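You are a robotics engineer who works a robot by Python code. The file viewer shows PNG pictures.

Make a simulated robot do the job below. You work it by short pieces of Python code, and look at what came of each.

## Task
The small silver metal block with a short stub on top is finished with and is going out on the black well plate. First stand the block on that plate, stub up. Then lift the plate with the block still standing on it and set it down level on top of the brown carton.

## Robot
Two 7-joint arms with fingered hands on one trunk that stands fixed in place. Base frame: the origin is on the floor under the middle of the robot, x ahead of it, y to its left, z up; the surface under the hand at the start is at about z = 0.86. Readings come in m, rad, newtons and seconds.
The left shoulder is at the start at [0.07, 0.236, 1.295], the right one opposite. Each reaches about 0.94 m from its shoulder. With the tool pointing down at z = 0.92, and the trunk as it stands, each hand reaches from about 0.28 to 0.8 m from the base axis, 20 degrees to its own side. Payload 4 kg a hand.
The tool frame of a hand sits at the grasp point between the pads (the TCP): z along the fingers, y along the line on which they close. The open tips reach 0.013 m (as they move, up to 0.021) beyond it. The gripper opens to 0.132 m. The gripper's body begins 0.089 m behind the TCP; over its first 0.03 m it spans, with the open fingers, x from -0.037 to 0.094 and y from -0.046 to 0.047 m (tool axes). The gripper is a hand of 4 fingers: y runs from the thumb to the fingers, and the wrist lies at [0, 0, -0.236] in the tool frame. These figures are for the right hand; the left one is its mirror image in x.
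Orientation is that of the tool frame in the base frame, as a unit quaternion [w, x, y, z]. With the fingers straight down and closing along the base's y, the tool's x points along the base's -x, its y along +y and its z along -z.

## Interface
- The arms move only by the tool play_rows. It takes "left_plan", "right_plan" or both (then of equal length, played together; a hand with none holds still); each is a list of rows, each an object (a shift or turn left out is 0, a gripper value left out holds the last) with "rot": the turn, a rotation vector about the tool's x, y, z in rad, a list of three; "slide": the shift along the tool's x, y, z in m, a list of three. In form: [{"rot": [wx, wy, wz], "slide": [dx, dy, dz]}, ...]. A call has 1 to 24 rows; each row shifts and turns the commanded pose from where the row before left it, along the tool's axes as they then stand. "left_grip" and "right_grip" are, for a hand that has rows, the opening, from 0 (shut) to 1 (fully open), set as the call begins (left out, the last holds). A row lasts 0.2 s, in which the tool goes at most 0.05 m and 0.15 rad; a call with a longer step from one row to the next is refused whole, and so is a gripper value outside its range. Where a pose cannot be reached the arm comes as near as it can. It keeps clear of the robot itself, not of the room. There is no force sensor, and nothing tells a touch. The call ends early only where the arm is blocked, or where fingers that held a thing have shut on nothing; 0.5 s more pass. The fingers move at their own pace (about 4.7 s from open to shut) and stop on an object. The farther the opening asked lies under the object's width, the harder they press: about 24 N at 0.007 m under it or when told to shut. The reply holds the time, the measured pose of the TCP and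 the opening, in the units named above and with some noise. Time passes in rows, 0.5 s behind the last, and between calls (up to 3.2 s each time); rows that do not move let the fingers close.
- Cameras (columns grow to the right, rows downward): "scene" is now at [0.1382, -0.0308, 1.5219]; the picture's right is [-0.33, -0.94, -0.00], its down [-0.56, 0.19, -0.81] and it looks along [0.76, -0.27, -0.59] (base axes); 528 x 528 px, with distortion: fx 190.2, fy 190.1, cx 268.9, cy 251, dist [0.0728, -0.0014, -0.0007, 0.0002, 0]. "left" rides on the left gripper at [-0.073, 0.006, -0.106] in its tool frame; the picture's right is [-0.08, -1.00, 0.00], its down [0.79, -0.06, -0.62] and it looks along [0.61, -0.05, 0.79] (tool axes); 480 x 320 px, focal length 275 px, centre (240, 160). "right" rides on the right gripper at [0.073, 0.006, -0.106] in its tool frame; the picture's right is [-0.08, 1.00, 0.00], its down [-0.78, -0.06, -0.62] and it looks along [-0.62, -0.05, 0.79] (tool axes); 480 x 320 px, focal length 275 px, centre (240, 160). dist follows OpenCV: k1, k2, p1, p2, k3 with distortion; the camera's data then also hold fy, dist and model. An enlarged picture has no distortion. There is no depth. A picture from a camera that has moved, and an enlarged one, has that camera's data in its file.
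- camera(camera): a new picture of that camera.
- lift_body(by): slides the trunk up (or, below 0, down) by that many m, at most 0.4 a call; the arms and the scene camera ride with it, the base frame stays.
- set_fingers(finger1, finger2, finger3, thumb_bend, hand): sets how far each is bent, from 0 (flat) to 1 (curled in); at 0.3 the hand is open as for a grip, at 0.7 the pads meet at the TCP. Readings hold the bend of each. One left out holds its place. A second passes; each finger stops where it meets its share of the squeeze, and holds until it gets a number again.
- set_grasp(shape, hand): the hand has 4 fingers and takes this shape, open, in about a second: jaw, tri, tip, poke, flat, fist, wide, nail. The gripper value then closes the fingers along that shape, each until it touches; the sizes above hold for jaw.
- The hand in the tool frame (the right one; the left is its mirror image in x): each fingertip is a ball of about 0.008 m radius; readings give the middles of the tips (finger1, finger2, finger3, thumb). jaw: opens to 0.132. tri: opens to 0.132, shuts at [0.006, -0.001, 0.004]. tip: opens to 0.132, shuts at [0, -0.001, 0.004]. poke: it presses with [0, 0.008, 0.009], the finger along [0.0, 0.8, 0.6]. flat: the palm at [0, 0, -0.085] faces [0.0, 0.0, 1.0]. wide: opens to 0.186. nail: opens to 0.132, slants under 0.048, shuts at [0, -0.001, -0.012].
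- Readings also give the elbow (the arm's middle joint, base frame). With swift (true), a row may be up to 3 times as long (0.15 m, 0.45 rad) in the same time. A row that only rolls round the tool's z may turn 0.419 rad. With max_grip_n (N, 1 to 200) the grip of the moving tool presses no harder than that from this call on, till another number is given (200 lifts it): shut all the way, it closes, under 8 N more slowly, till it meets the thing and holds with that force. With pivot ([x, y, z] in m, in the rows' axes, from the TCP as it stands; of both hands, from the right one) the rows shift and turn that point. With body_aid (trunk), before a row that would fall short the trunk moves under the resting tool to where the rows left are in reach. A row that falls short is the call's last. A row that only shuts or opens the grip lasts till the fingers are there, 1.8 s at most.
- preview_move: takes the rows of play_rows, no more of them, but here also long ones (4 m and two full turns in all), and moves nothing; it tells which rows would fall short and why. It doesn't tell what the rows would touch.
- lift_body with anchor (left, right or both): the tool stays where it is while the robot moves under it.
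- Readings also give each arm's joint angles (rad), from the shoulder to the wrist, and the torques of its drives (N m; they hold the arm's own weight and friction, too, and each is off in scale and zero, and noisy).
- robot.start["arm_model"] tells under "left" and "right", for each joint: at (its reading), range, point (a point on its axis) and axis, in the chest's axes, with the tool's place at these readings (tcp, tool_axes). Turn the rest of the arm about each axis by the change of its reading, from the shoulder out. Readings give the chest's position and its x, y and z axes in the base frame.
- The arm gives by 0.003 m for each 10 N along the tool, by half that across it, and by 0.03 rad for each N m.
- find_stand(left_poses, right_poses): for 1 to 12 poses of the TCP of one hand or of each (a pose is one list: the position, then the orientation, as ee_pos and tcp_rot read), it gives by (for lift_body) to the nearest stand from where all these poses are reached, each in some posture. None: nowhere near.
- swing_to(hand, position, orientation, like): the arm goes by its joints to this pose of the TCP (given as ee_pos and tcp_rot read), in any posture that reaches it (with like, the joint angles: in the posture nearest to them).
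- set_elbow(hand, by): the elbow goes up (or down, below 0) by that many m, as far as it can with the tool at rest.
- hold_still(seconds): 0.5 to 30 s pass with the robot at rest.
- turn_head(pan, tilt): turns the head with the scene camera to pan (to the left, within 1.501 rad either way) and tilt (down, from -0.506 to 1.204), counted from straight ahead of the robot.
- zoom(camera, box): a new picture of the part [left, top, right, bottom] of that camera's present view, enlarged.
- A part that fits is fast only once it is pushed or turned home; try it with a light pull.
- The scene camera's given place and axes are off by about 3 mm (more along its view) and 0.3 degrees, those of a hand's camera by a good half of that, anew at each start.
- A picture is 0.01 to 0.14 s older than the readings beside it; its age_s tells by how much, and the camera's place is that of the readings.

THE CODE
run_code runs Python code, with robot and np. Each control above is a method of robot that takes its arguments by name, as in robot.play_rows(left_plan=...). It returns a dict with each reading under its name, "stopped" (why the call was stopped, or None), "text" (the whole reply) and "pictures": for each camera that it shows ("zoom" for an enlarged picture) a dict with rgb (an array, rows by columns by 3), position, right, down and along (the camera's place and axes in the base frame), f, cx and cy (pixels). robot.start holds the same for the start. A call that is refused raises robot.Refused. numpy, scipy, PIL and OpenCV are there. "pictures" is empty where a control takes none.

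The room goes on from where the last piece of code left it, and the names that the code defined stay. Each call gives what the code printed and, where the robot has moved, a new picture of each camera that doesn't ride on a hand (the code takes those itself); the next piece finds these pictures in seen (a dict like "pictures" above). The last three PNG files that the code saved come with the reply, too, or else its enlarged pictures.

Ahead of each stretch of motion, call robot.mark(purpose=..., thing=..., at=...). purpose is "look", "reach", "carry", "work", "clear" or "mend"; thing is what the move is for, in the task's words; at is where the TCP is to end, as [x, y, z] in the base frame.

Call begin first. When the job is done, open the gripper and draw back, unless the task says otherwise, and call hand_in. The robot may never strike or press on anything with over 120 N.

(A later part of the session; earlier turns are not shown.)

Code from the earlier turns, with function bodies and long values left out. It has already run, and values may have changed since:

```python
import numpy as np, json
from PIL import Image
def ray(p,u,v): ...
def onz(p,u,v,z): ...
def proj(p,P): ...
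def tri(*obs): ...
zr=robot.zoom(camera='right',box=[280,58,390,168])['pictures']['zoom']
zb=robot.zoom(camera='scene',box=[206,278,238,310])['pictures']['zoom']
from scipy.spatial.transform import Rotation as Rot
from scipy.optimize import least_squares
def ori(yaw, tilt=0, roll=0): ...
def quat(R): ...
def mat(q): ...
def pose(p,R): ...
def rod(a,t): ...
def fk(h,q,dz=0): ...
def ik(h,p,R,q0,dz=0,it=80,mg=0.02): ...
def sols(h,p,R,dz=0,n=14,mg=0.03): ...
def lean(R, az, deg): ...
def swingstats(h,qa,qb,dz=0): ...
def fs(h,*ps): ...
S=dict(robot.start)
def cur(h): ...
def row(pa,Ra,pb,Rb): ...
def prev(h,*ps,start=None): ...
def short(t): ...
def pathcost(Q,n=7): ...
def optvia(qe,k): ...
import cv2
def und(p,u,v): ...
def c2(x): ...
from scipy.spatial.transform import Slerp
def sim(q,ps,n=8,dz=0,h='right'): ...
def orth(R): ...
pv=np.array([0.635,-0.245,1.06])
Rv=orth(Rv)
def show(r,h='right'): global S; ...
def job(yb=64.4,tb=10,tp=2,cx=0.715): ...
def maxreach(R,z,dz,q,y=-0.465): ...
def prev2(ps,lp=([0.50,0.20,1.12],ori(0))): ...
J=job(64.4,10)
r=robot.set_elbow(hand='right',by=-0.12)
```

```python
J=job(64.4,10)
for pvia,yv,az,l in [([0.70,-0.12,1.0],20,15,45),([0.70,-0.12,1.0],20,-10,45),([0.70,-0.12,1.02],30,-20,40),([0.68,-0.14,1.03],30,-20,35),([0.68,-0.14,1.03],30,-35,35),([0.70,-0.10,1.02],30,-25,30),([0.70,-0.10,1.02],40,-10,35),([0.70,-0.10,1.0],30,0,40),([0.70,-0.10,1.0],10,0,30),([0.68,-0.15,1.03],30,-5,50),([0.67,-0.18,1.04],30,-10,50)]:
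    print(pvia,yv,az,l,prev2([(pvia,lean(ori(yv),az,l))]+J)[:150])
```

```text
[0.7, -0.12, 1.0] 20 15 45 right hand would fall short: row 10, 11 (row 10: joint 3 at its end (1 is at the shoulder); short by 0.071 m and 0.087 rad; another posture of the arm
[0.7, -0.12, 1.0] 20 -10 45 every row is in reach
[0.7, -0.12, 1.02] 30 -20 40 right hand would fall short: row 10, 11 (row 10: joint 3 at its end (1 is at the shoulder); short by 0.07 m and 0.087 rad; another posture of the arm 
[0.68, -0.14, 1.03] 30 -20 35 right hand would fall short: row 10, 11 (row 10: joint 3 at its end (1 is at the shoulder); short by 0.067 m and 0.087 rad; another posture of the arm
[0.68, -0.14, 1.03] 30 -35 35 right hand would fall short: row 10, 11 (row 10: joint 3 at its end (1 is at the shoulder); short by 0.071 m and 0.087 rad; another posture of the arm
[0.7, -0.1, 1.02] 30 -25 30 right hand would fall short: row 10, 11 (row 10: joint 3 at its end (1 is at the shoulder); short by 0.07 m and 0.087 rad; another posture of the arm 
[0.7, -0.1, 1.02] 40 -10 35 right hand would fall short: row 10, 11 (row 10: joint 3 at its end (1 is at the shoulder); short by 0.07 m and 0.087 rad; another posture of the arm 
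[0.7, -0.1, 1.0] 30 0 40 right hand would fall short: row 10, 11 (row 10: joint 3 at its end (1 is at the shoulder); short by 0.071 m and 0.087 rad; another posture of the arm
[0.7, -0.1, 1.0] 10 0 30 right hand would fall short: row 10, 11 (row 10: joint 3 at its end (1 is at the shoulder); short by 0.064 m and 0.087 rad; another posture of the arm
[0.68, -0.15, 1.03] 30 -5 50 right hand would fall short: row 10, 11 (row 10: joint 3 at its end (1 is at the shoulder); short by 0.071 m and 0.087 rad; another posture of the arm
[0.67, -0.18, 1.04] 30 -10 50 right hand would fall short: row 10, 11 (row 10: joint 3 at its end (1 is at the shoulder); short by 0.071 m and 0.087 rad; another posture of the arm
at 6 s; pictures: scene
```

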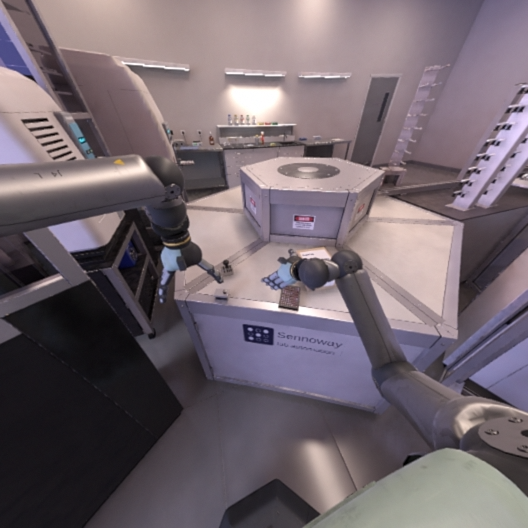

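```python
import re
def ok(t):
    if t.startswith('every'): return 'OK'
    m=re.search(r'row ([\d, ]+)\(row \d+: ([^;(]+)',t);return 'x'+m.group(1).replace(' ','')+m.group(2)[5:9]
for pvia in ([0.70,-0.12,1.0],[0.71,-0.10,0.99],[0.69,-0.14,1.0],[0.72,-0.08,0.98]):
    for l in (35,45,52):
        print(pvia,l,[(az,ok(prev2([(pvia,lean(ori(30),az,l))]+J))) for az in (-25,-15,-5,5)])
```

```text
[0.7, -0.12, 1.0] 35 [(-25, 'x10,11 3 a'), (-15, 'x10,11 3 a'), (-5, 'x10,11 3 a'), (5, 'x10,11 3 a')]
[0.7, -0.12, 1.0] 45 [(-25, 'x10,11 3 a'), (-15, 'OK'), (-5, 'OK'), (5, 'OK')]
[0.7, -0.12, 1.0] 52 [(-25, 'OK'), (-15, 'OK'), (-5, 'OK'), (5, 'OK')]
[0.71, -0.1, 0.99] 35 [(-25, 'x10,11 3 a'), (-15, 'x10,11 3 a'), (-5, 'x10,11 3 a'), (5, 'x10,11 3 a')]
[0.71, -0.1, 0.99] 45 [(-25, 'OK'), (-15, 'OK'), (-5, 'OK'), (5, 'OK')]
[0.71, -0.1, 0.99] 52 [(-25, 'OK'), (-15, 'OK'), (-5, 'OK'), (5, 'OK')]
[0.69, -0.14, 1.0] 35 [(-25, 'x10,11 3 a'), (-15, 'x10,11 3 a'), (-5, 'x10,11 3 a'), (5, 'x10,11 3 a')]
[0.69, -0.14, 1.0] 45 [(-25, 'x10,11 3 a'), (-15, 'OK'), (-5, 'OK'), (5, 'OK')]
[0.69, -0.14, 1.0] 52 [(-25, 'OK'), (-15, 'OK'), (-5, 'OK'), (5, 'OK')]
[0.72, -0.08, 0.98] 35 [(-25, 'x10,11 3 a'), (-15, 'x10,11 3 a'), (-5, 'x10,11 3 a'), (5, 'x10,11 3 a')]
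[0.72, -0.08, 0.98] 45 [(-25, 'OK'), (-15, 'OK'), (-5, 'OK'), (5, 'OK')]
[0.72, -0.08, 0.98] 52 [(-25, 'OK'), (-15, 'OK'), (-5, 'OK'), (5, 'OK')]
at 6 s; pictures: scene
```

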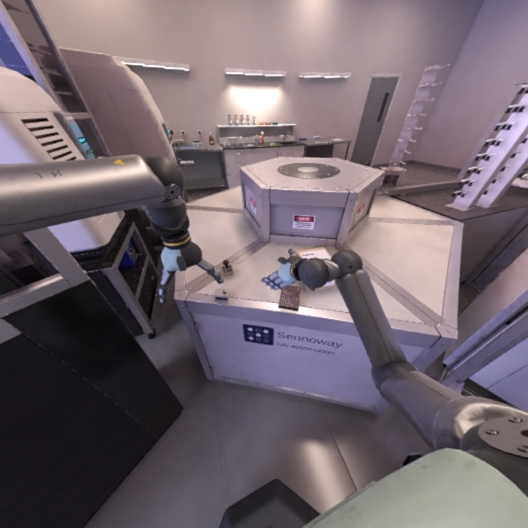

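```python
CMD={'right':(np.array(pv),Rv),'left':cur('left')}
print(cur('right')[0]-pv,Rot.from_matrix(cur('right')[1]@Rv.T).as_rotvec())
def path(start,ps,n=None,vmax=0.035,wmax=0.11,smooth=0.06):
    W=[start]+[(np.array(p,float),R) for p,R in ps]
    L=[max(np.linalg.norm(b[0]-a[0])/vmax,Rot.from_matrix(a[1].T@b[1]).magnitude()/wmax,1e-6) for a,b in zip(W[:-1],W[1:])]
    T=np.r_[0,np.cumsum(L)];tot=T[-1];T/=tot
    if n is None:n=int(np.ceil(tot))+2
    w=np.minimum(1,np.minimum(np.arange(n)+0.7,n-np.arange(n)-0.3)/2.2);s=np.cumsum(w)/w.sum()
    sl=Slerp(T,Rot.from_matrix([x[1] for x in W]));P=np.array([x[0] for x in W]);out=[]
    for u in np.clip(s,0,1):
        h=min(smooth,u,1-u);us=np.clip(np.linspace(u-h,u+h,7),0,1)
        out.append((np.array([np.interp(us,T,P[:,i]).mean() for i in range(3)]),sl(us).mean().as_matrix()))
    return out
def torows(start,pts):
    rows=[];p,R=start
    for pb,Rb in pts: rows.append(row(p,R,pb,Rb));p,R=pb,Rb
    return rows
PRE=(np.array([0.718,-0.045,0.97]),ori(64.4,11))
pts=path(CMD['right'],[([0.70,-0.12,1.0],lean(ori(30),-10,51)),PRE],smooth=0.05);n=len(pts);print(n)
lp=path(CMD['left'],[([0.50,0.20,1.12],ori(0))],n=8);lp+=[lp[-1]]*(n-8)
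rr=torows(CMD['right'],pts);lr=torows(CMD['left'],lp)
Z=dict(slide=[0,0,0],rot=[0,0,0])
ex=torows(pts[-1],[(np.array(p),R) for p,R in [J[1],J[2],J[3],J[5],J[7],J[8],J[9]]])
t=robot.preview_move(right_plan=rr+ex,left_plan=lr+[Z]*len(ex))['text'];print(short(t))
HP=np.array([[.035,.07,.018],[-.035,.07,.018],[0,-.07,.018],[.1,0,-.1]])
print([round((p+HP@R.T)[:,2].min(),3) for p,R in pts])
if t.startswith('every'):
    r=robot.play_rows(right_plan=rr,left_plan=lr,right_grip=0.6);show(r);CMD['right']=pts[-1];CMD['left']=lp[-1]
    print(r['left_ee_pos'],r['right_elbow'],list(r['pictures']))
    R2=robot.camera(camera='right')['pictures']['right']
    Image.fromarray(R2['rgb']).resize((960,640),Image.LANCZOS).save('R2.png')
```

```text
[-0.0003  0.0004 -0.0005] [-0.0009  0.0014  0.0019]
16
every row is in reach
[np.float64(0.987), np.float64(0.978), np.float64(0.965), np.float64(0.952), np.float64(0.94), np.float64(0.933), np.float64(0.932), np.float64(0.932), np.float64(0.933), np.float64(0.934), np.float64(0.935), np.float64(0.938), np.float64(0.94), np.float64(0.943), np.float64(0.945), np.float64(0.946)]
t 10.3 stopped None pos [0.718, -0.0455, 0.9691] open 0.0795 bend [0.46, 0.46, 0.46, 0.46] 
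 q [1.079, -0.215, 0.248, 0.679, -1.15, -1.737, -1.503] tau [35.57, -3.8, -0.9, 5.69, 0.06, 0.3, -0.15] chest [0.0051, 0.0, 1.2944]
[0.4991, 0.1999, 1.12] [0.3855, -0.1673, 1.1585] []
at 10 s; pictures: scene, R2.png
```

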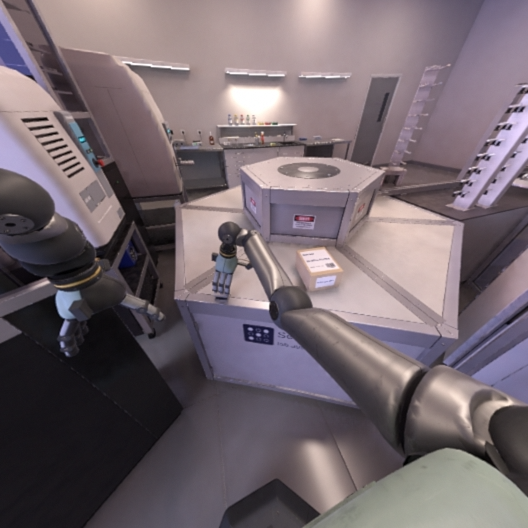

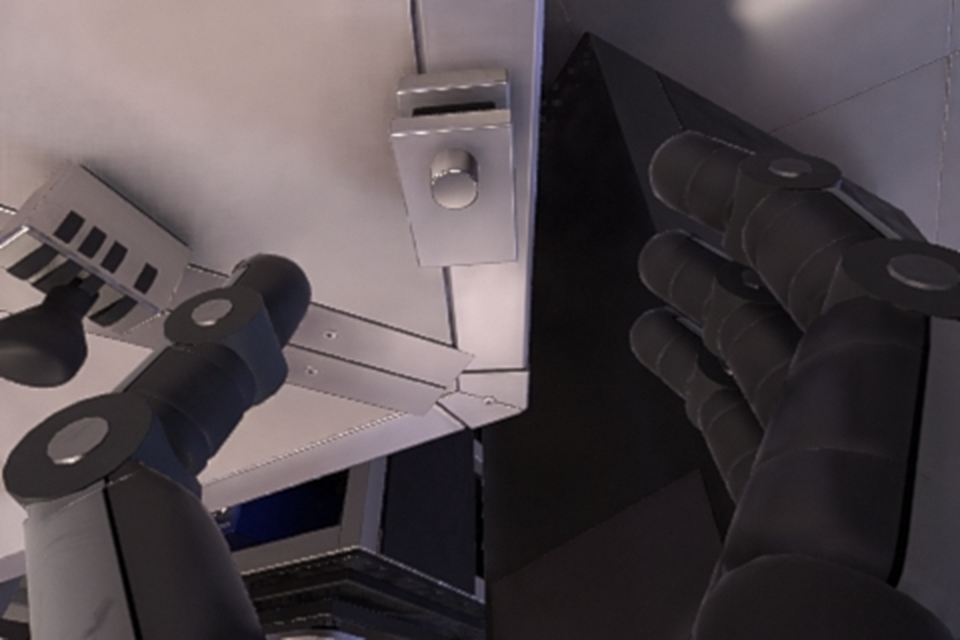

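```python
zb2=robot.zoom(camera='right',box=[140,25,320,145])['pictures']['zoom']
Image.fromarray(zb2['rgb']).resize((1440,960),Image.LANCZOS).save('zb2.png')
print(S['right_fingertips'])
```

```text
[[0.0216, 0.0473, 0.005], [0.0002, 0.0466, 0.0049], [-0.0232, 0.0466, 0.0053], [-0.0001, -0.049, 0.0039]]
at 10 s; pictures: zb2.png
```

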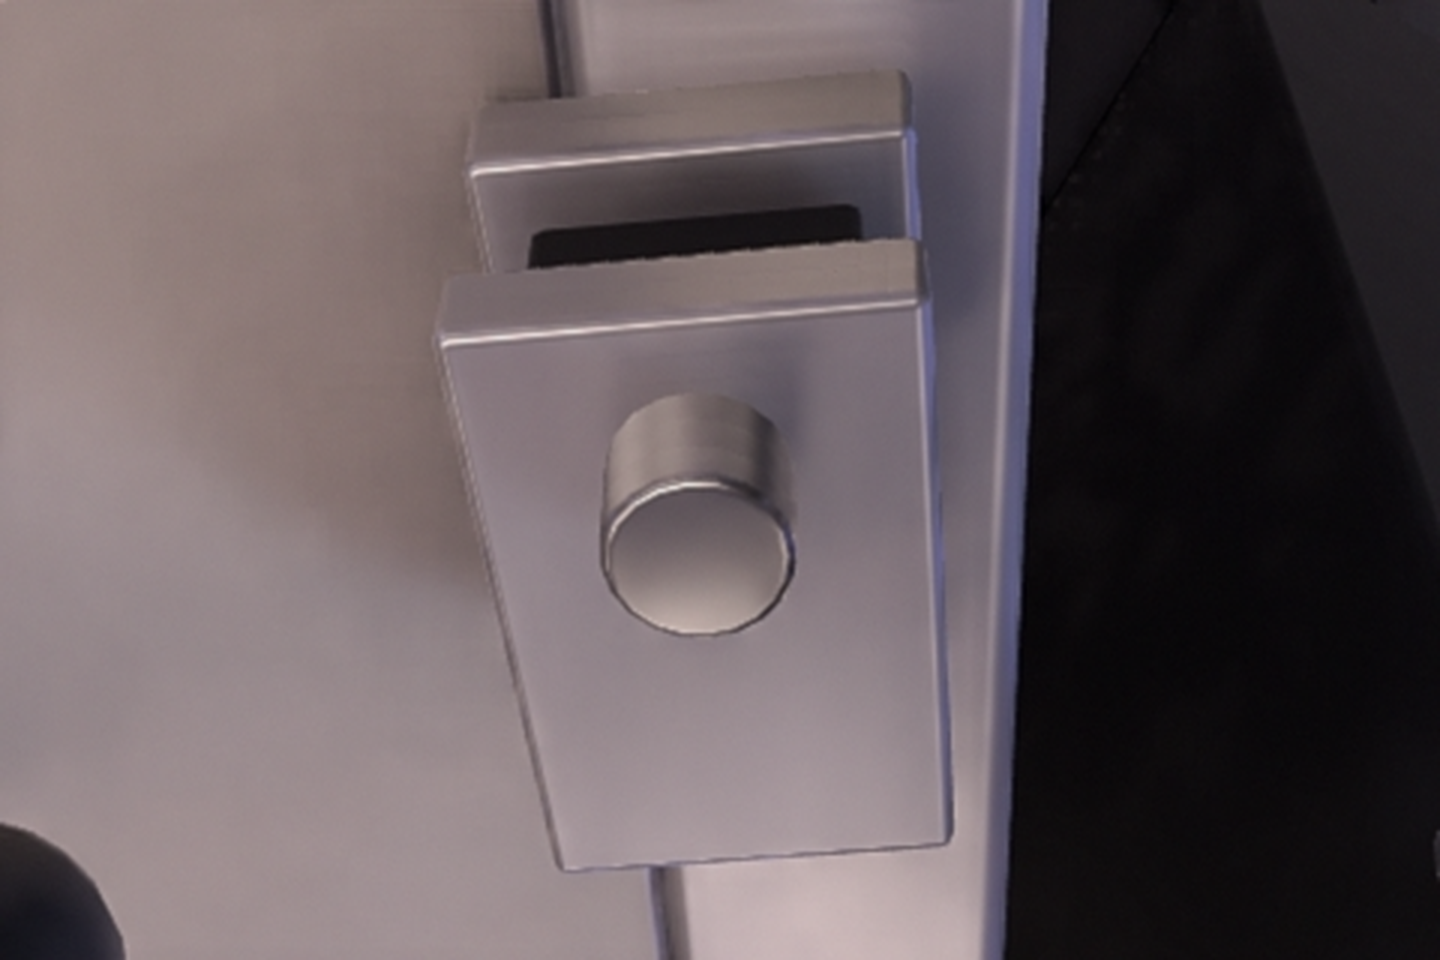

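```python
bc=[]
for a,b in [((117,281),(952,845)),((342,301),(927,300)),((383,187),(438,343)),((165,170),(560,872))]:
    X,e=tri((zb,*a),(zb2,b[0]/3,b[1]/3));print('top',X,e);bc.append(X)
for nm,a,b in [('slab under',(344,326),(923,238)),('base top',(356,374),(912,131)),('base bottom',(357,401),(908,70)),('base top far',(394,263),(468,172)),('stub',(300,208),(698,556)),('core',(337,352),(858,203))]:
    print(nm,tri((zb,*a),(zb2,b[0]/3,b[1]/3)))
bc=np.array(bc);print(bc.mean(0),[np.linalg.norm(bc[i]-bc[(i+1)%4]) for i in range(4)])
zt=bc[:,2].mean()
b2=np.array([onz(zb2,u/3,v/3,zt) for u,v in [(952,845),(927,300),(438,343),(560,872)]]);print(b2,b2.mean(0),[np.linalg.norm(b2[i]-b2[(i+1)%4]) for i in range(4)])
d=(b2[0]-b2[1])+(b2[3]-b2[2]);print(np.degrees(np.arctan2(d[1],d[0])))
p,R=cur('right')
for f in S['right_fingertips']: print(2*proj(R2,p+R@np.array(f)))
# finger joints in the tool frame
def ontoolx(P,u,v,x):
    o,d=ray(P,u,v);o=R.T@(o-p);d=R.T@d;return o+d*(x-o[0])/d[0]
print(ontoolx(R2,790/2,168/2,0.032),ontoolx(R2,921/2,271/2,0.033),ontoolx(R2,212/2,312/2,0.01),ontoolx(R2,78/2,440/2,0.011))
```

```text
top [0.7314 0.0143 0.8963] [array([-6.1, -7.1]), array([ 2.5, -7.5])]
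top [ 0.7068 -0.0387  0.8944] [array([-6.8, -4.4]), array([ 1.1, -8.8])]
top [ 0.744  -0.0553  0.8927] [array([-6.7, -5. ]), array([ 1. , -9.2])]
top [ 0.7679 -0.0018  0.8949] [array([-5.6, -8.1]), array([ 3. , -7.9])]
slab under (array([ 0.707 , -0.0383,  0.8843]), [array([-5.5, -3.3]), array([ 0.7, -6.8])])
base top (array([ 0.7069, -0.0387,  0.8655]), [array([-6.4, -3.3]), array([ 0.5, -7.4])])
base bottom (array([ 0.7071, -0.0382,  0.8541]), [array([-3.8, -1.8]), array([ 0.2, -4.2])])
base top far (array([ 0.7449, -0.0546,  0.8616]), [array([-6.4, -3.8]), array([ 0.2, -7.8])])
stub (array([ 0.7316, -0.0335,  0.9053]), [array([-5.9, -5.4]), array([ 1.8, -8.1])])
core (array([ 0.7143, -0.0355,  0.8669]), [array([-4.9, -2.8]), array([ 0.5, -5.7])])
[ 0.7375 -0.0204  0.8946] [np.float64(0.058490250159948444), np.float64(0.04067472074393208), np.float64(0.05862237758773235), np.float64(0.03997218363601829)]
[[ 0.7341  0.0182  0.8946]
 [ 0.7081 -0.0369  0.8946]
 [ 0.7449 -0.0542  0.8946]
 [ 0.7709  0.0007  0.8946]] [ 0.7395 -0.0181  0.8946] [np.float64(0.060941003793997875), np.float64(0.04062578785391436), np.float64(0.06070005876770854), np.float64(0.04069303878525596)]
64.70239043284475
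[685.0461 170.6268]
[668.4089 256.5398]
[656.1001 331.3168]
[274.235  285.5411]
[ 0.032   0.0556 -0.02  ] [ 0.033   0.0562 -0.0529] [ 0.01   -0.0515 -0.0198] [ 0.011  -0.0592 -0.0526]
at 10 s; pictures: none, as the robot has not moved
```

```python
def tcp_for(tipmid,R): return np.array(tipmid)-R@np.array([0,-0.001,0.0045])
Rz=lambda a:Rot.from_euler('z',a,degrees=True).as_matrix()
for az,l in ((18,6),(18,7),(18,8),(25,8),(25,9),(30,10)):
    Rg=lean(ori(64.7),az,l);pg=tcp_for([0.7386,-0.0195,0.877],Rg)
    Rp=Rz(-95)@Rg;pp=tcp_for([0.642,-0.302,0.8915],Rp)
    print(az,l,short(prev('right',(pg+[-0.002,-0.003,0.045],Rg),(pg,Rg),(pg+[-0.002,-0.002,0.035],Rg),(pp+[0,0,0.02],Rp),(pp,Rp),([0.642,-0.302,0.872],ori(-30,1)),([0.645,-0.302,0.89],ori(-30,1)),([0.72,-0.31,0.995],ori(-20,1)),([0.718,-0.475,0.995],ori(-7,1)),([0.718,-0.475,0.972],ori(-7,1)),start=CMD['right'])))
```

```text
18 6 every row is in reach
18 7 every row is in reach
18 8 every row is in reach
25 8 every row is in reach
25 9 every row is in reach
30 10 every row is in reach
at 10 s; pictures: scene
```

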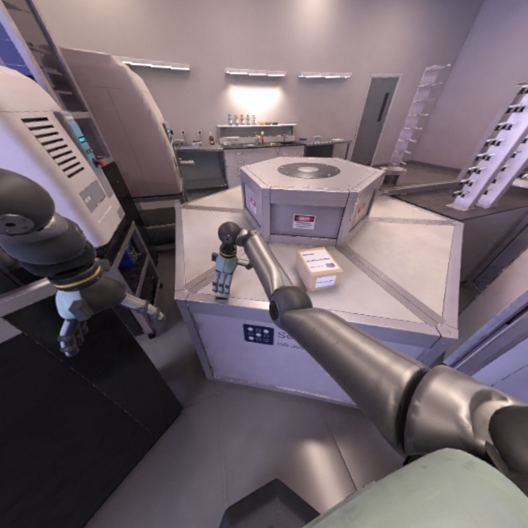

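```python
def go(ps,n=None,grip=None,h='right',extra=0,**kw):
    pk={k:kw.pop(k) for k in ('vmax','wmax','smooth') if k in kw}
    pts=path(CMD[h],ps,n,**pk);rows=torows(CMD[h],pts)+[Z]*extra
    t=robot.preview_move(**{h+'_plan':rows})['text']
    if not t.startswith('every'): print('NOT MOVED',t);return None
    a={h+'_plan':rows};a.update(kw)
    if grip is not None:a[h+'_grip']=grip
    r=robot.play_rows(**a);show(r,h);CMD[h]=pts[-1]
    print(' rows',len(rows),'err',cur(h)[0]-pts[-1][0],Rot.from_matrix(cur(h)[1]@pts[-1][1].T).as_rotvec())
    if not r['text'].startswith('clock'):print(r['text'][:300])
    return r
def snap(name,g=0.8):
    P=robot.camera(camera='right')['pictures']['right']
    Image.fromarray(np.clip(255*(P['rgb']/255.)**g,0,255).astype(np.uint8)).resize((1440,960),Image.LANCZOS).save(name+'.png');return P
Rg=lean(ori(64.7),20,7.5);pg=tcp_for([0.7386,-0.0195,0.8775],Rg)
robot.mark(purpose='reach',thing='small silver metal block',at=pg.tolist())
go([(pg+[-0.003,-0.003,0.042],Rg),(pg,Rg)],n=8,smooth=0.12)
R3=snap('R3')
```

```text
t 12.4 stopped None pos [0.7385, -0.0202, 0.8817] open 0.0795 bend [0.46, 0.46, 0.46, 0.46] 
 q [1.122, -0.187, -0.248, 0.393, -0.684, -1.33, -1.737] tau [36.56, -4.76, 1.11, 6.15, 0.14, 0.3, -0.19] chest [0.0051, 0.0003, 1.2944]
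 rows 8 err [ 0.0014 -0.0009 -0.0002] [-0.0001 -0.0003  0.0028]
at 12 s; pictures: scene, R3.png
```

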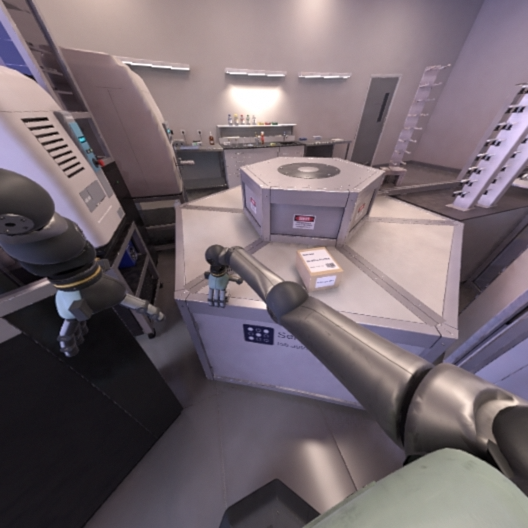

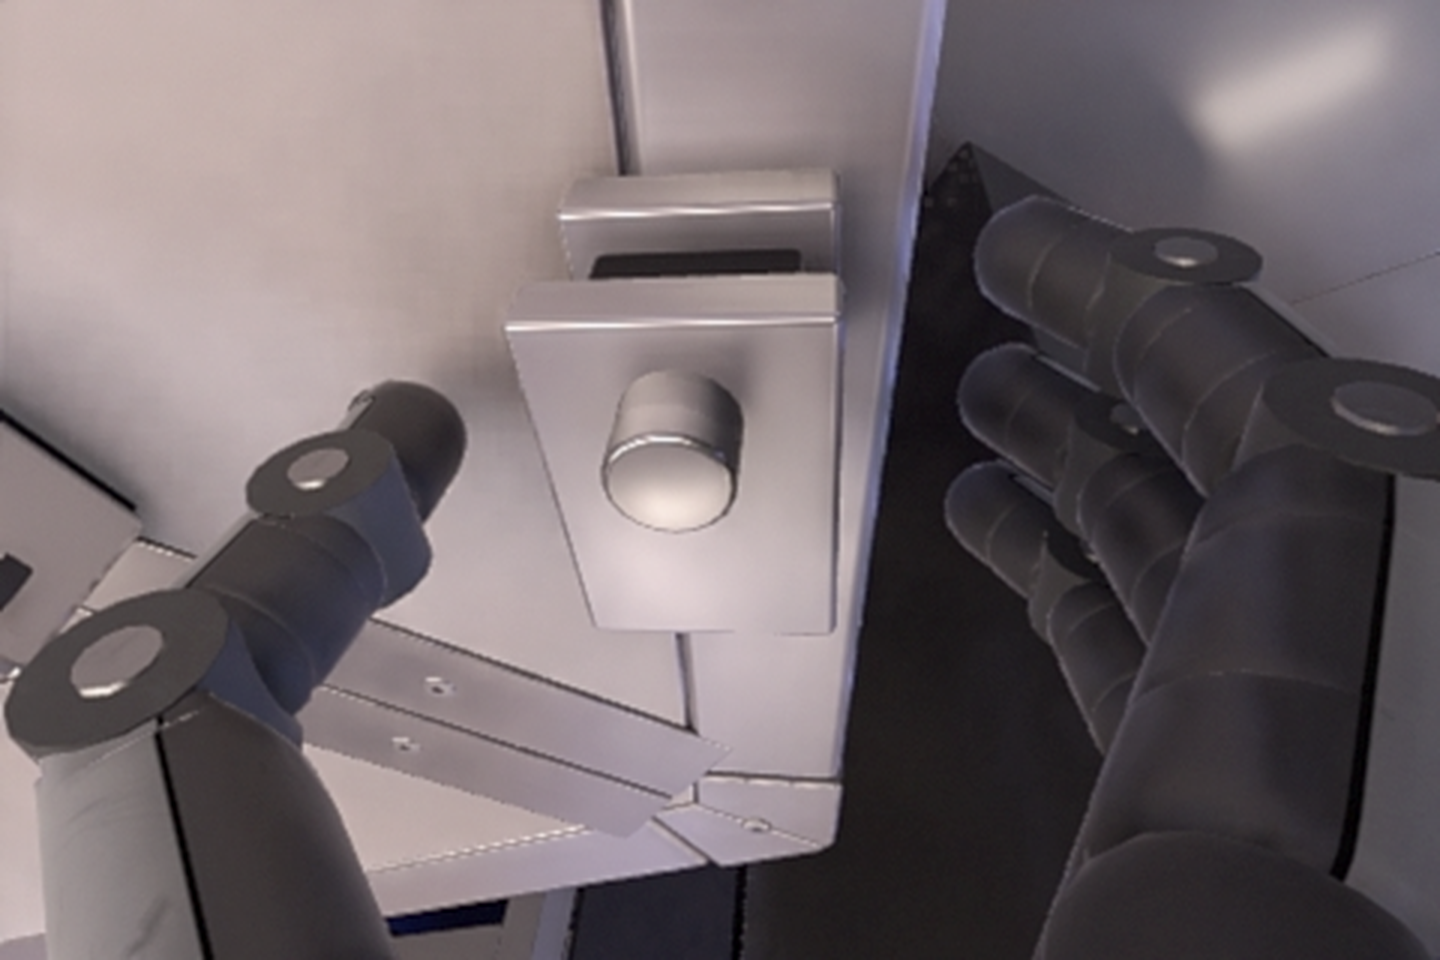

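```python
def blockpts(v,R=None):
    x,y,z,a,Lh,Wh,H=v;R=Rz(a) if R is None else R
    loc=np.array([[Lh,Wh,H],[-Lh,Wh,H],[-Lh,-Wh,H],[Lh,-Wh,H],[-Lh,Wh,0],[-Lh,-Wh,0]])
    return loc@R.T+[x,y,z]
o2=np.array([(952,845),(927,300),(438,343),(560,872),(908,70),(480,104)])/3
o3=np.array([(835,633),(841,320),(505,326),(595,629),(838,169),(570,180)])/3
def res(v): 
    B=blockpts(v);return np.r_[(np.array([proj(zb2,b) for b in B])-o2).ravel()/2.67,(np.array([proj(R3,b) for b in B])-o3).ravel()]
s=least_squares(res,[0.738,-0.02,0.857,64.7,0.03,0.02,0.04]);print(s.x,np.round(s.fun,1))
for P,o in ((zb2,o2),(R3,o3)):
    s2=least_squares(lambda v:(np.array([proj(P,b) for b in blockpts([*v[:4],0.03,v[4],v[5]])])-o).ravel(),[0.738,-0.02,0.857,64.7,0.02,0.04]);print(s2.x,np.abs(s2.fun).max())
p,R=cur('right')
for f in S['right_fingertips']: print(p+R@np.array(f),3*proj(R3,p+R@np.array(f)))
print('block mid in tool',R.T@(s.x[:3]+[0,0,0.02]-p))
```

```text
[ 0.737  -0.0219  0.8616 64.6385  0.029   0.0194  0.0395] [-0.2  0.2 -0.1  1.1  0.3  0.8  0.1  0.2 -0.4  1.2  0.1  1.7  0.   0.1
  0.7 -1.  -1.1 -0.4 -0.2 -0.3 -0.4 -0.7  1.4 -0.5]
[ 0.7385 -0.0195  0.8553 64.5968  0.0201  0.0415] 0.6845889766879836
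[ 0.7389 -0.0194  0.8579 64.6457  0.0201  0.0404] 1.3107142417059663
[ 0.6875 -0.0193  0.8704] [1025.7795  255.244 ]
[ 0.6971 -0.0003  0.8725] [1001.3401  385.7455]
[0.707  0.0209 0.8743] [983.4196 499.1201]
[ 0.7831 -0.0409  0.8824] [404.4885 431.2407]
block mid in tool [ 0.0022  0.0006 -0.0002]
at 12 s; pictures: none, as the robot has not moved
```

```python
pg2=pg+[-0.0012,-0.0003,0.0022]
go([(pg2,Rg)],n=2,grip=0.0,extra=2,max_grip_n=18)
print(S['right_fingertips'])
R4=snap('R4')
```

```text
t 13.6 stopped None pos [0.737, -0.0196, 0.8834] open 0.0557 bend [0.54, 0.54, 0.54, 0.52] 
 q [1.114, -0.183, -0.244, 0.417, -0.709, -1.344, -1.714] tau [36.12, -4.88, 1.38, 6.28, 0.08, 0.19, -0.15] chest [0.0051, 0.0003, 1.2944]
 rows 4 err [ 0.0011 -0.     -0.0007] [-0.0001 -0.0003  0.0028]
[[0.0233, 0.0334, 0.0048], [-0.0001, 0.0345, 0.0052], [-0.0225, 0.0342, 0.0057], [-0.0001, -0.0394, 0.0044]]
at 14 s; pictures: scene, R4.png
```

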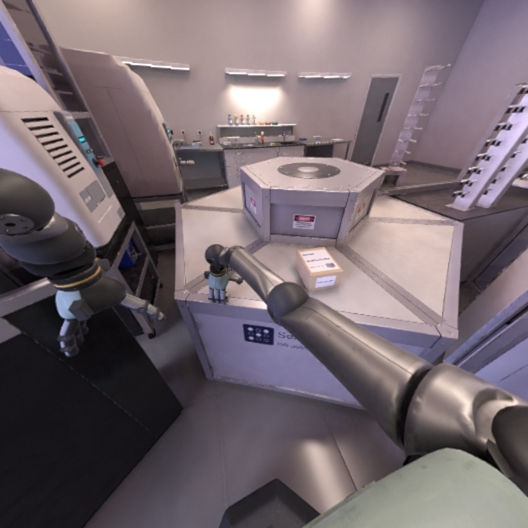

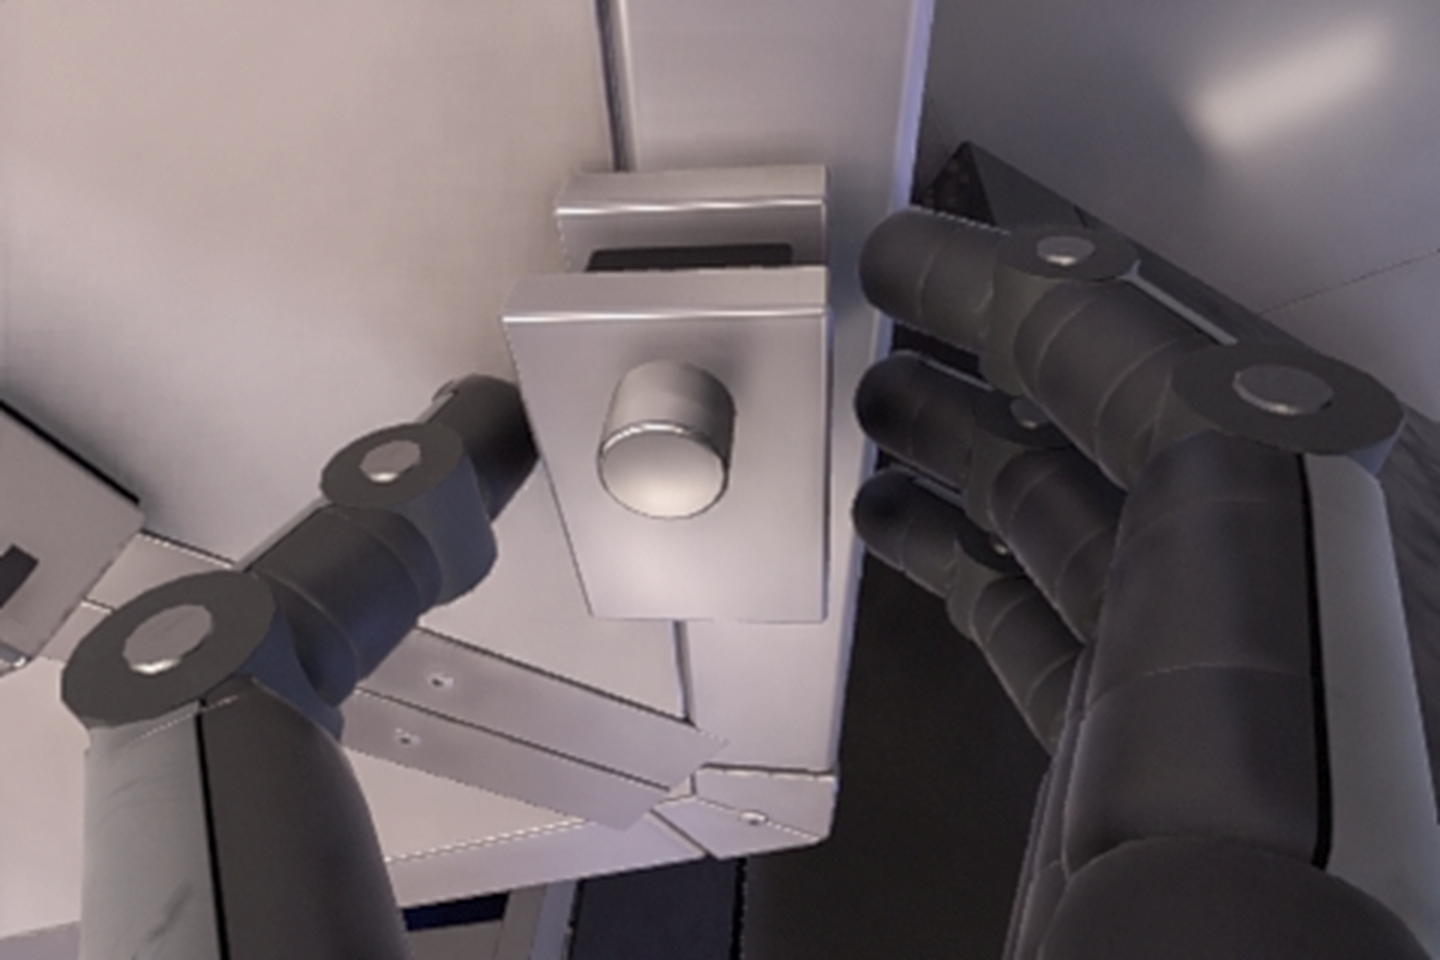

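```python
r=robot.play_rows(right_plan=[Z],right_grip=0.0);show(r)
print(S['right_fingertips'])
R4=snap('R4')
```

```text
t 15.0 stopped None pos [0.7366, -0.0189, 0.8871] open 0.0291 bend [0.61, 0.63, 0.63, 0.6] 
 q [1.115, -0.183, -0.241, 0.415, -0.71, -1.344, -1.714] tau [33.46, -4.19, 1.4, 5.42, 0.11, 0.05, -0.15] chest [0.0046, 0.0003, 1.2945]
[[0.0237, 0.0234, 0.0051], [-0.0001, 0.0198, 0.0051], [-0.0228, 0.0195, 0.006], [-0.0007, -0.0233, 0.0036]]
at 15 s; pictures: scene, R4.png
```

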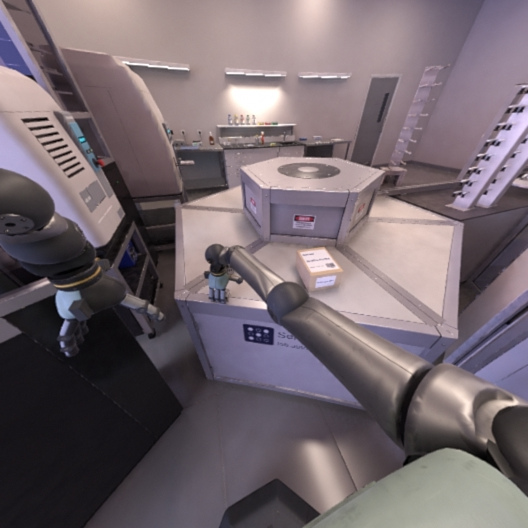

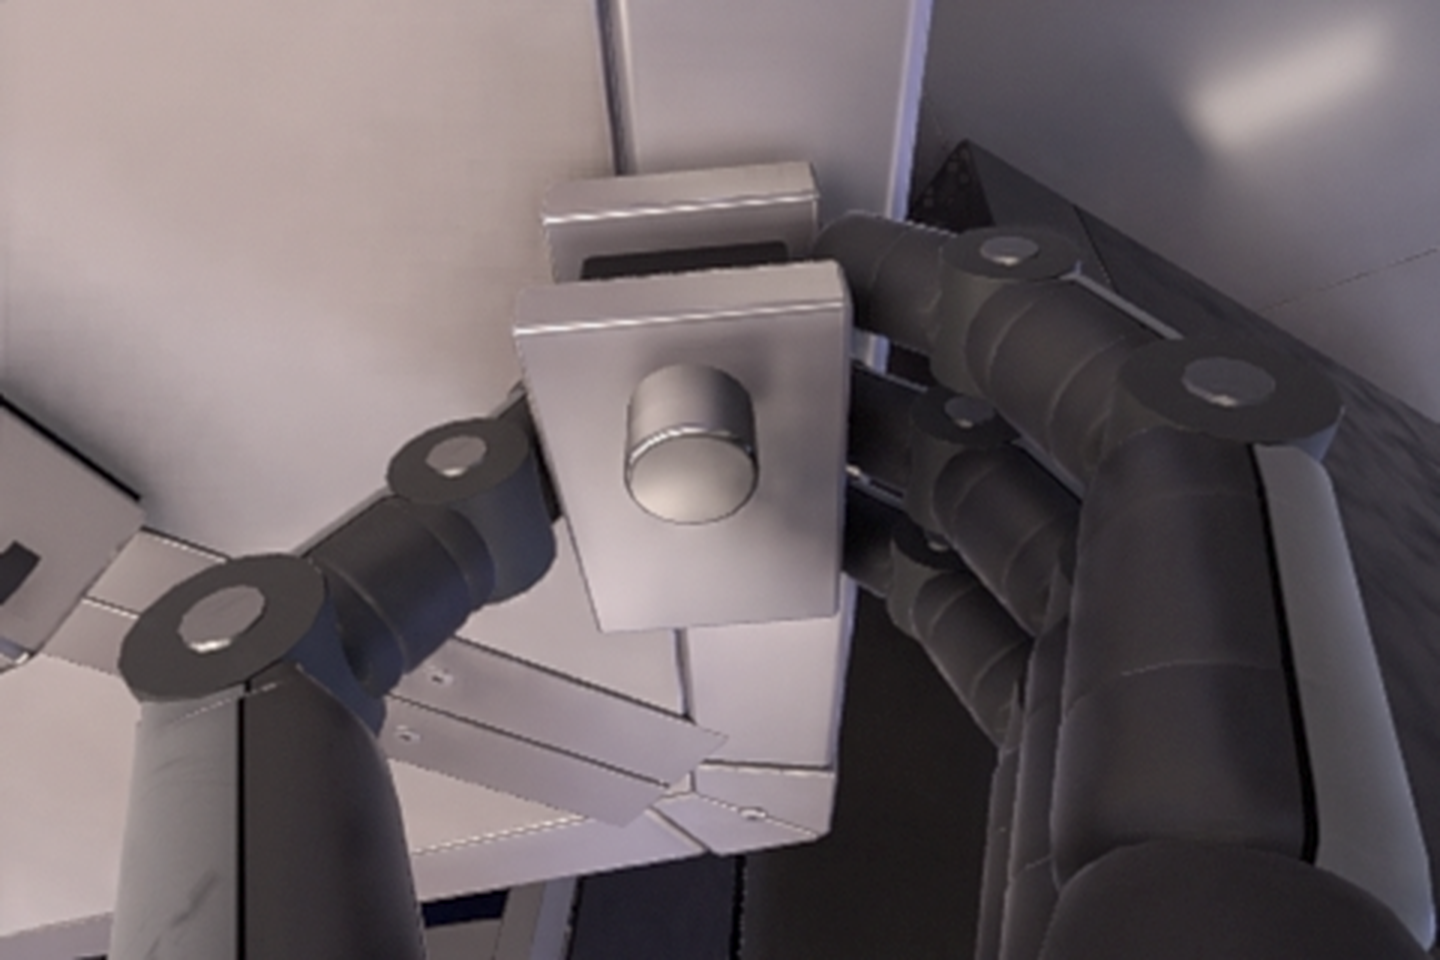

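```python
LOC=np.array([[1,1,1],[-1,1,1],[-1,-1,1],[1,-1,1],[-1,1,0],[-1,-1,0]])*[0.0295,0.0198,0.0398]
def fitblock(P,o,x0):
    f=lambda v:(np.array([proj(P,b) for b in LOC@Rot.from_euler('ZYX',v[3:],degrees=True).as_matrix().T+v[:3]])-o).ravel()
    s=least_squares(f,x0);print('block',s.x,'res',np.abs(s.fun).max());return s.x[:3],Rot.from_euler('ZYX',s.x[3:],degrees=True).as_matrix()
fitblock(R3,o3,[0.738,-0.02,0.86,64.7,0,0])
o4=np.array([(842,616),(850,301),(513,332),(600,632),(811,160),(549,181)])/3
pb,Rb=fitblock(R4,o4,[0.738,-0.02,0.86,64.7,0,0])
p,R=cur('right');tb=R.T@(pb-p);Rtb=R.T@Rb;print(tb,Rtb)
def hand_for(pb,Rb): Rh=Rb@Rtb.T;return np.array(pb)-Rh@tb,Rh
pp,Rp=hand_for([0.642,-0.302,0.895],Rz(-30.3));print(pp,Rp[:,2])
print(short(prev('right',(pg2+[-0.004,-0.004,0.035],Rg),(pp,Rp),(pp-[0,0,0.022],Rp),([0.642,-0.302,0.872],ori(-30,1)),([0.645,-0.302,0.89],ori(-30,1)),([0.72,-0.31,0.995],ori(-20,1)),([0.718,-0.475,0.995],ori(-7,1)),([0.718,-0.475,0.972],ori(-7,1)),start=CMD['right'])))
```

```text
block [ 0.7381 -0.0207  0.8598 64.5523  0.2684 -0.2089] res 0.9781920389845027
block [ 0.7399 -0.0228  0.8626 64.6219  0.3345 -6.8289] res 0.8894566554008847
[ 0.0045 -0.0025  0.0246] [[-0.995   0.0062 -0.0998]
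 [ 0.0034  0.9996  0.0288]
 [ 0.0999  0.0283 -0.9946]]
[ 0.6446 -0.3015  0.9199] [ 0.1006 -0.026  -0.9946]
every row is in reach
at 15 s; pictures: scene
```

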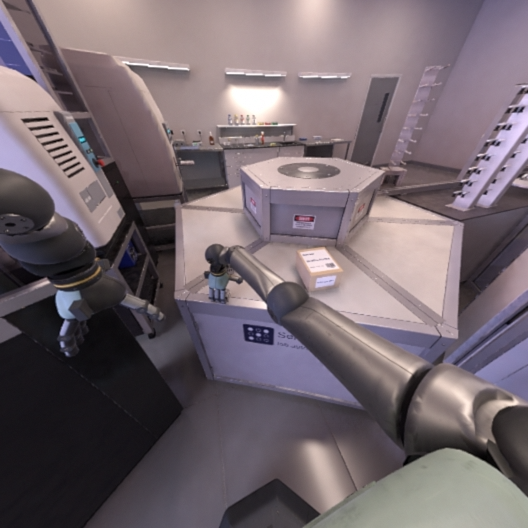

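```python
pp,Rp=hand_for([0.642,-0.302,0.897],Rz(-30.3))
robot.mark(purpose='carry',thing='small silver metal block',at=(pp-[0,0,0.023]).tolist())
pm=np.array([0.705,-0.12,0.935]);Rm=lean(ori(32),10,8)
go([(pg2+[-0.004,-0.004,0.04],Rg),(pm,Rm),(pp,Rp)],n=18,vmax=0.025,wmax=0.12,smooth=0.06)
print(S['right_fingertips'])
R5=snap('R5',0.6)
```

```text
t 19.9 stopped None pos [0.6447, -0.3013, 0.9221] open 0.0276 bend [0.63, 0.63, 0.63, 0.61] 
 q [0.644, -0.059, 0.377, 1.412, -0.698, -1.988, -0.684] tau [30.5, 0.69, -2.17, 6.43, 0.1, 0.17, -0.23] chest [0.0044, -0.0, 1.2947]
 rows 18 err [0.0001 0.0002 0.0002] [ 0.0011  0.0018 -0.0015]
[[0.0228, 0.0202, 0.0052], [-0.0001, 0.0198, 0.0051], [-0.0226, 0.0193, 0.0051], [-0.0007, -0.0222, 0.0029]]
at 20 s; pictures: scene, R5.png
```

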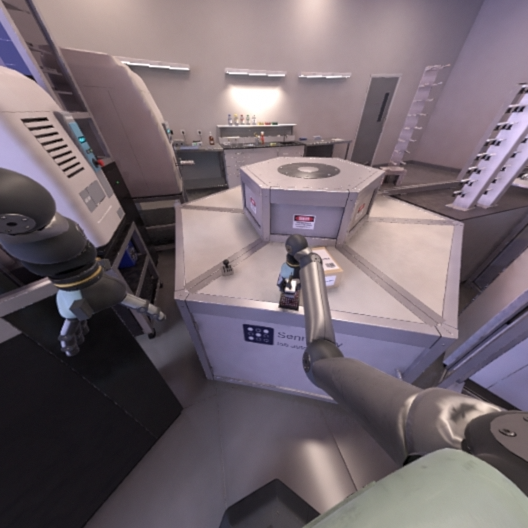

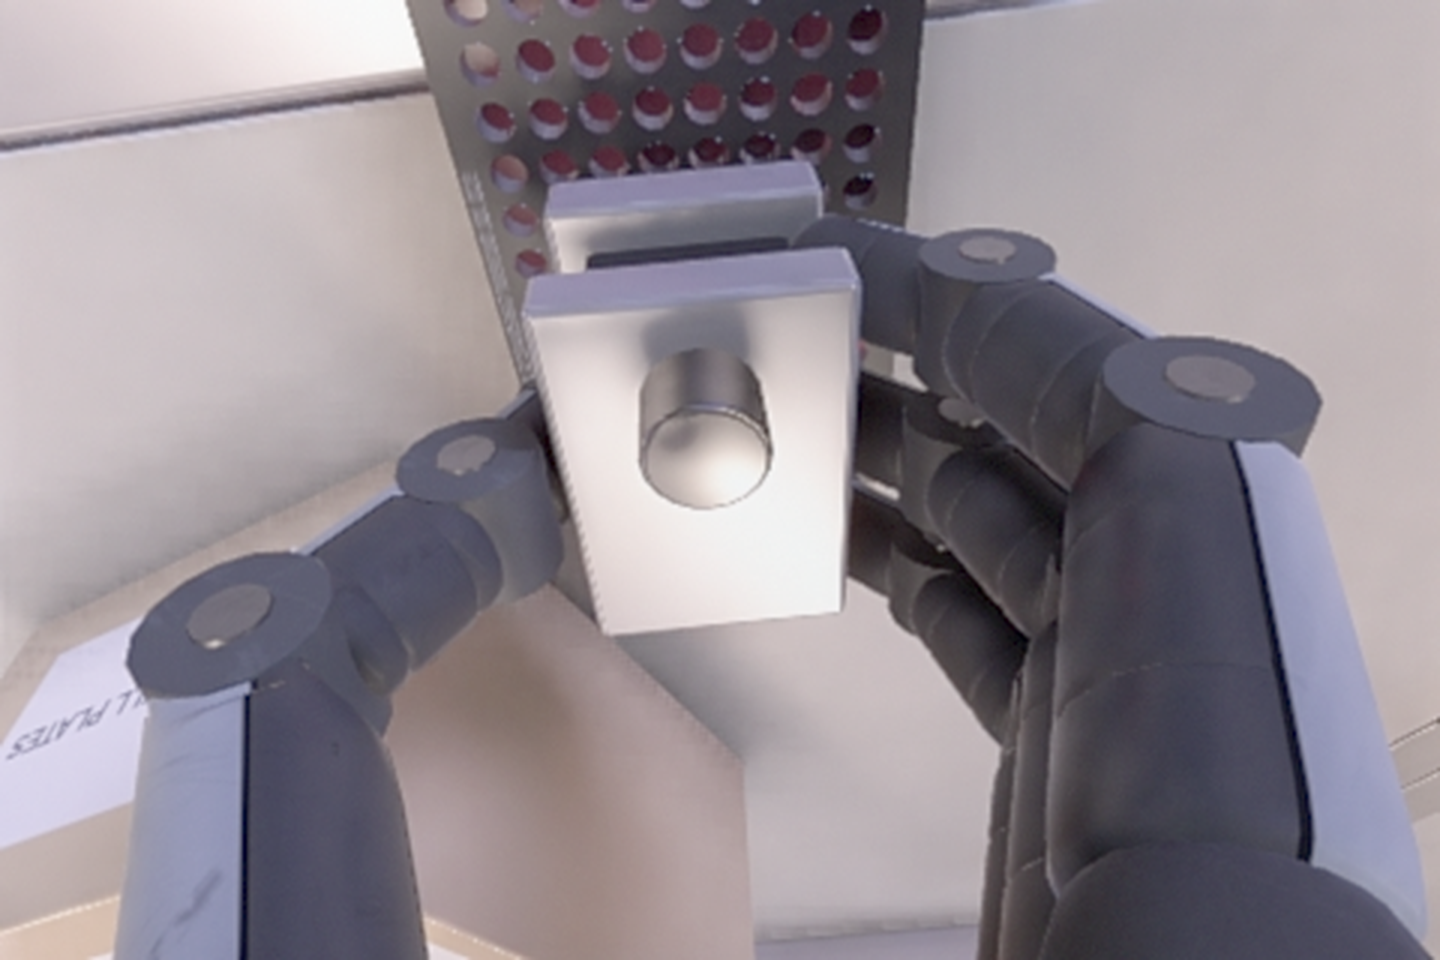

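```python
W5={(0,0):(480,63),(0,1):(535,59),(0,2):(590,55),(0,3):(645,50),(0,4):(700,46),(0,5):(755,41),(0,6):(810,36),(0,7):(865,31),(1,0):(496,121),(1,1):(548,117),(1,2):(600,113),(1,3):(653,108),(1,4):(705,103),(1,5):(758,99),(1,6):(810,94),(1,7):(863,90),(2,0):(509,173),(2,7):(861,142),(3,0):(520,220),(3,7):(859,190),(4,0):(531,263)}
def fitwells(P,W,i0):
    L=np.array([[(i+i0-5.5)*0.009,(j-3.5)*0.009,0] for i,j in W]);o=np.array(list(W.values()))/3
    s=least_squares(lambda v:(np.array([proj(P,b) for b in L@Rz(v[3]).T+v[:3]])-o).ravel(),[0.642,-0.302,0.874,-30]);print(i0,s.x,np.abs(s.fun).max());return s.x
for i0 in (1,2,3): fitwells(R5,W5,i0)
o5=np.array([(843,610),(862,287),(523,317),(605,636),(813,159),(551,182)])/3
pb,Rb=fitblock(R5,o5,[0.642,-0.302,0.897,-30,0,0])
def ortho(P,c,yaw,half=(0.09,0.07),res=0.0002):
    xs=np.arange(half[0],-half[0],-res);ys=np.arange(half[1],-half[1],-res)
    G=np.stack([*np.meshgrid(xs,ys,indexing='ij'),np.zeros((len(xs),len(ys)))],-1)@Rz(yaw).T+c-P['position']
    w=G@P['along'];u=P['cx']+P['f']*(G@P['right'])/w-0.5;v=P['cy']+P['f']*(G@P['down'])/w-0.5
    im=cv2.remap(np.ascontiguousarray(P['rgb']),u.astype(np.float32),v.astype(np.float32),cv2.INTER_CUBIC)
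    return np.clip(255*(im/255.)**0.6,0,255).astype(np.uint8)
def drawplate(im,half=(0.09,0.07),res=0.0002):
    f=lambda x,y:(int((half[1]-y)/res),int((half[0]-x)/res))
    cv2.rectangle(im,f(.0625,.0413),f(-.0625,-.0413),(0,255,0),1)
    for i in range(12):
        for j in range(8): cv2.circle(im,f((i-5.5)*.009,(j-3.5)*.009),2,(0,255,255),-1)
    return im
Image.fromarray(np.hstack([drawplate(ortho(P,np.array([0.642,-0.302,0.873]),-30.3)) for P in (zr,R5)])).save('ortho.png')
```

```text
1 [  0.6414  -0.3033   0.875  -30.9095] 0.6271999144753693
2 [  0.6336  -0.2987   0.875  -30.9095] 0.6271998779857881
3 [  0.6259  -0.2941   0.875  -30.9095] 0.6271999044343204
block [  0.6411  -0.303    0.8988 -31.2965  -1.903   -1.812 ] res 0.7155556220059793
at 20 s; pictures: ortho.png
```

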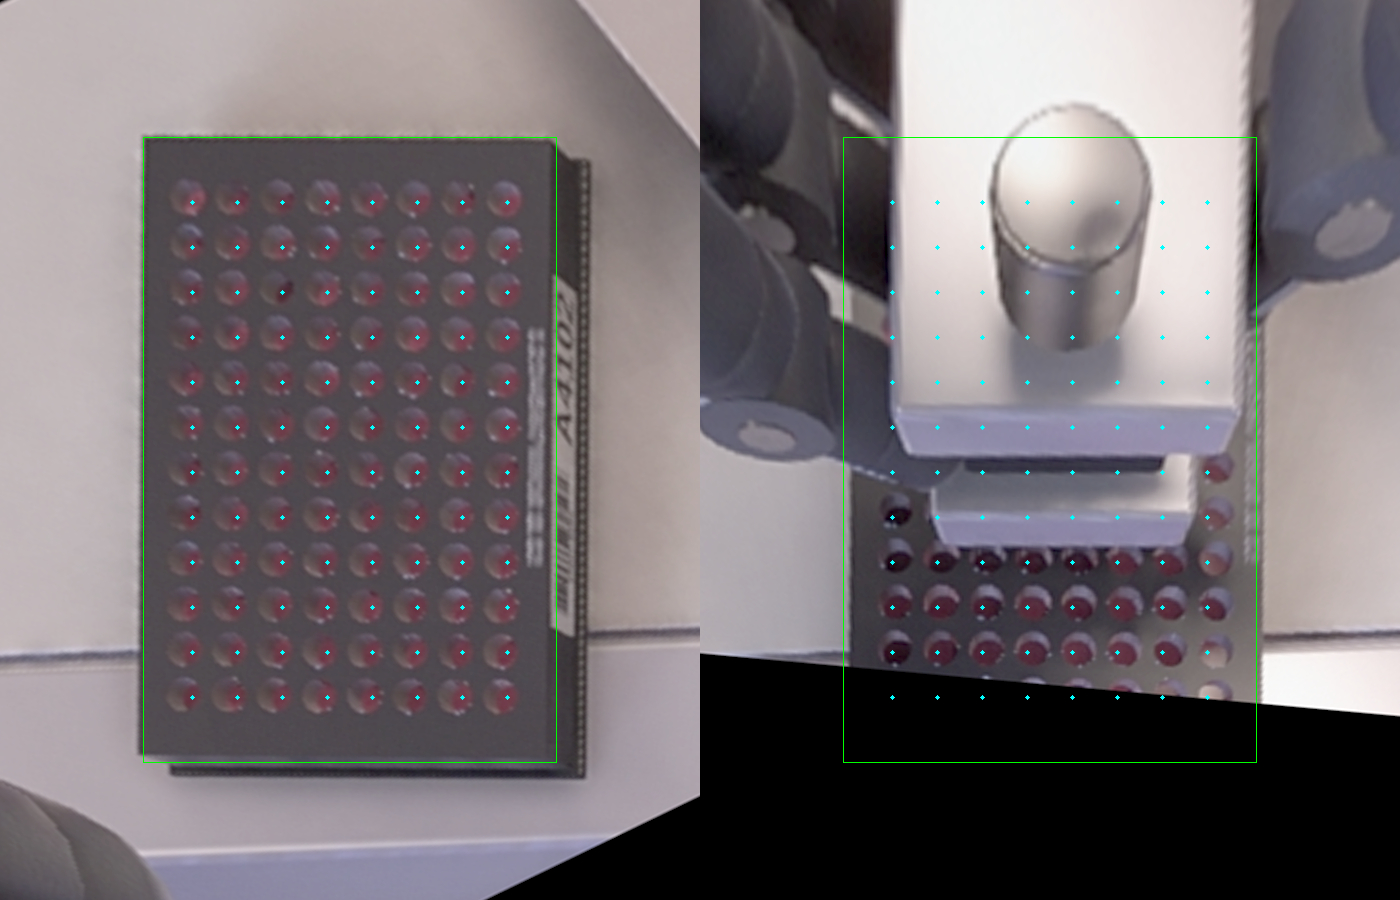

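```python
p,R=cur('right');tb=R.T@(pb-p);Rtb=R.T@Rb
pd,Rd=hand_for([0.6415,-0.3032,0.8743],Rz(-30.9));print(pd,Rd[:,2])
robot.mark(purpose='carry',thing='small silver metal block',at=pd.tolist())
go([(pd,Rd)],n=6)
R6=snap('R6',0.6)
```

```text
[ 0.6453 -0.3025  0.8976] [ 0.0868  0.0197 -0.996 ]
t 21.4 stopped None pos [0.6464, -0.3027, 0.8989] open 0.0281 bend [0.63, 0.63, 0.63, 0.61] 
 q [0.639, -0.052, 0.407, 1.353, -0.696, -1.934, -0.709] tau [30.11, 2.24, -2.57, 5.96, 0.09, 0.25, -0.07] chest [0.0041, -0.0, 1.2947]
 rows 6 err [ 0.0011 -0.0002  0.0013] [-0.0004 -0.0014  0.0053]
at 21 s; pictures: scene, R6.png
```

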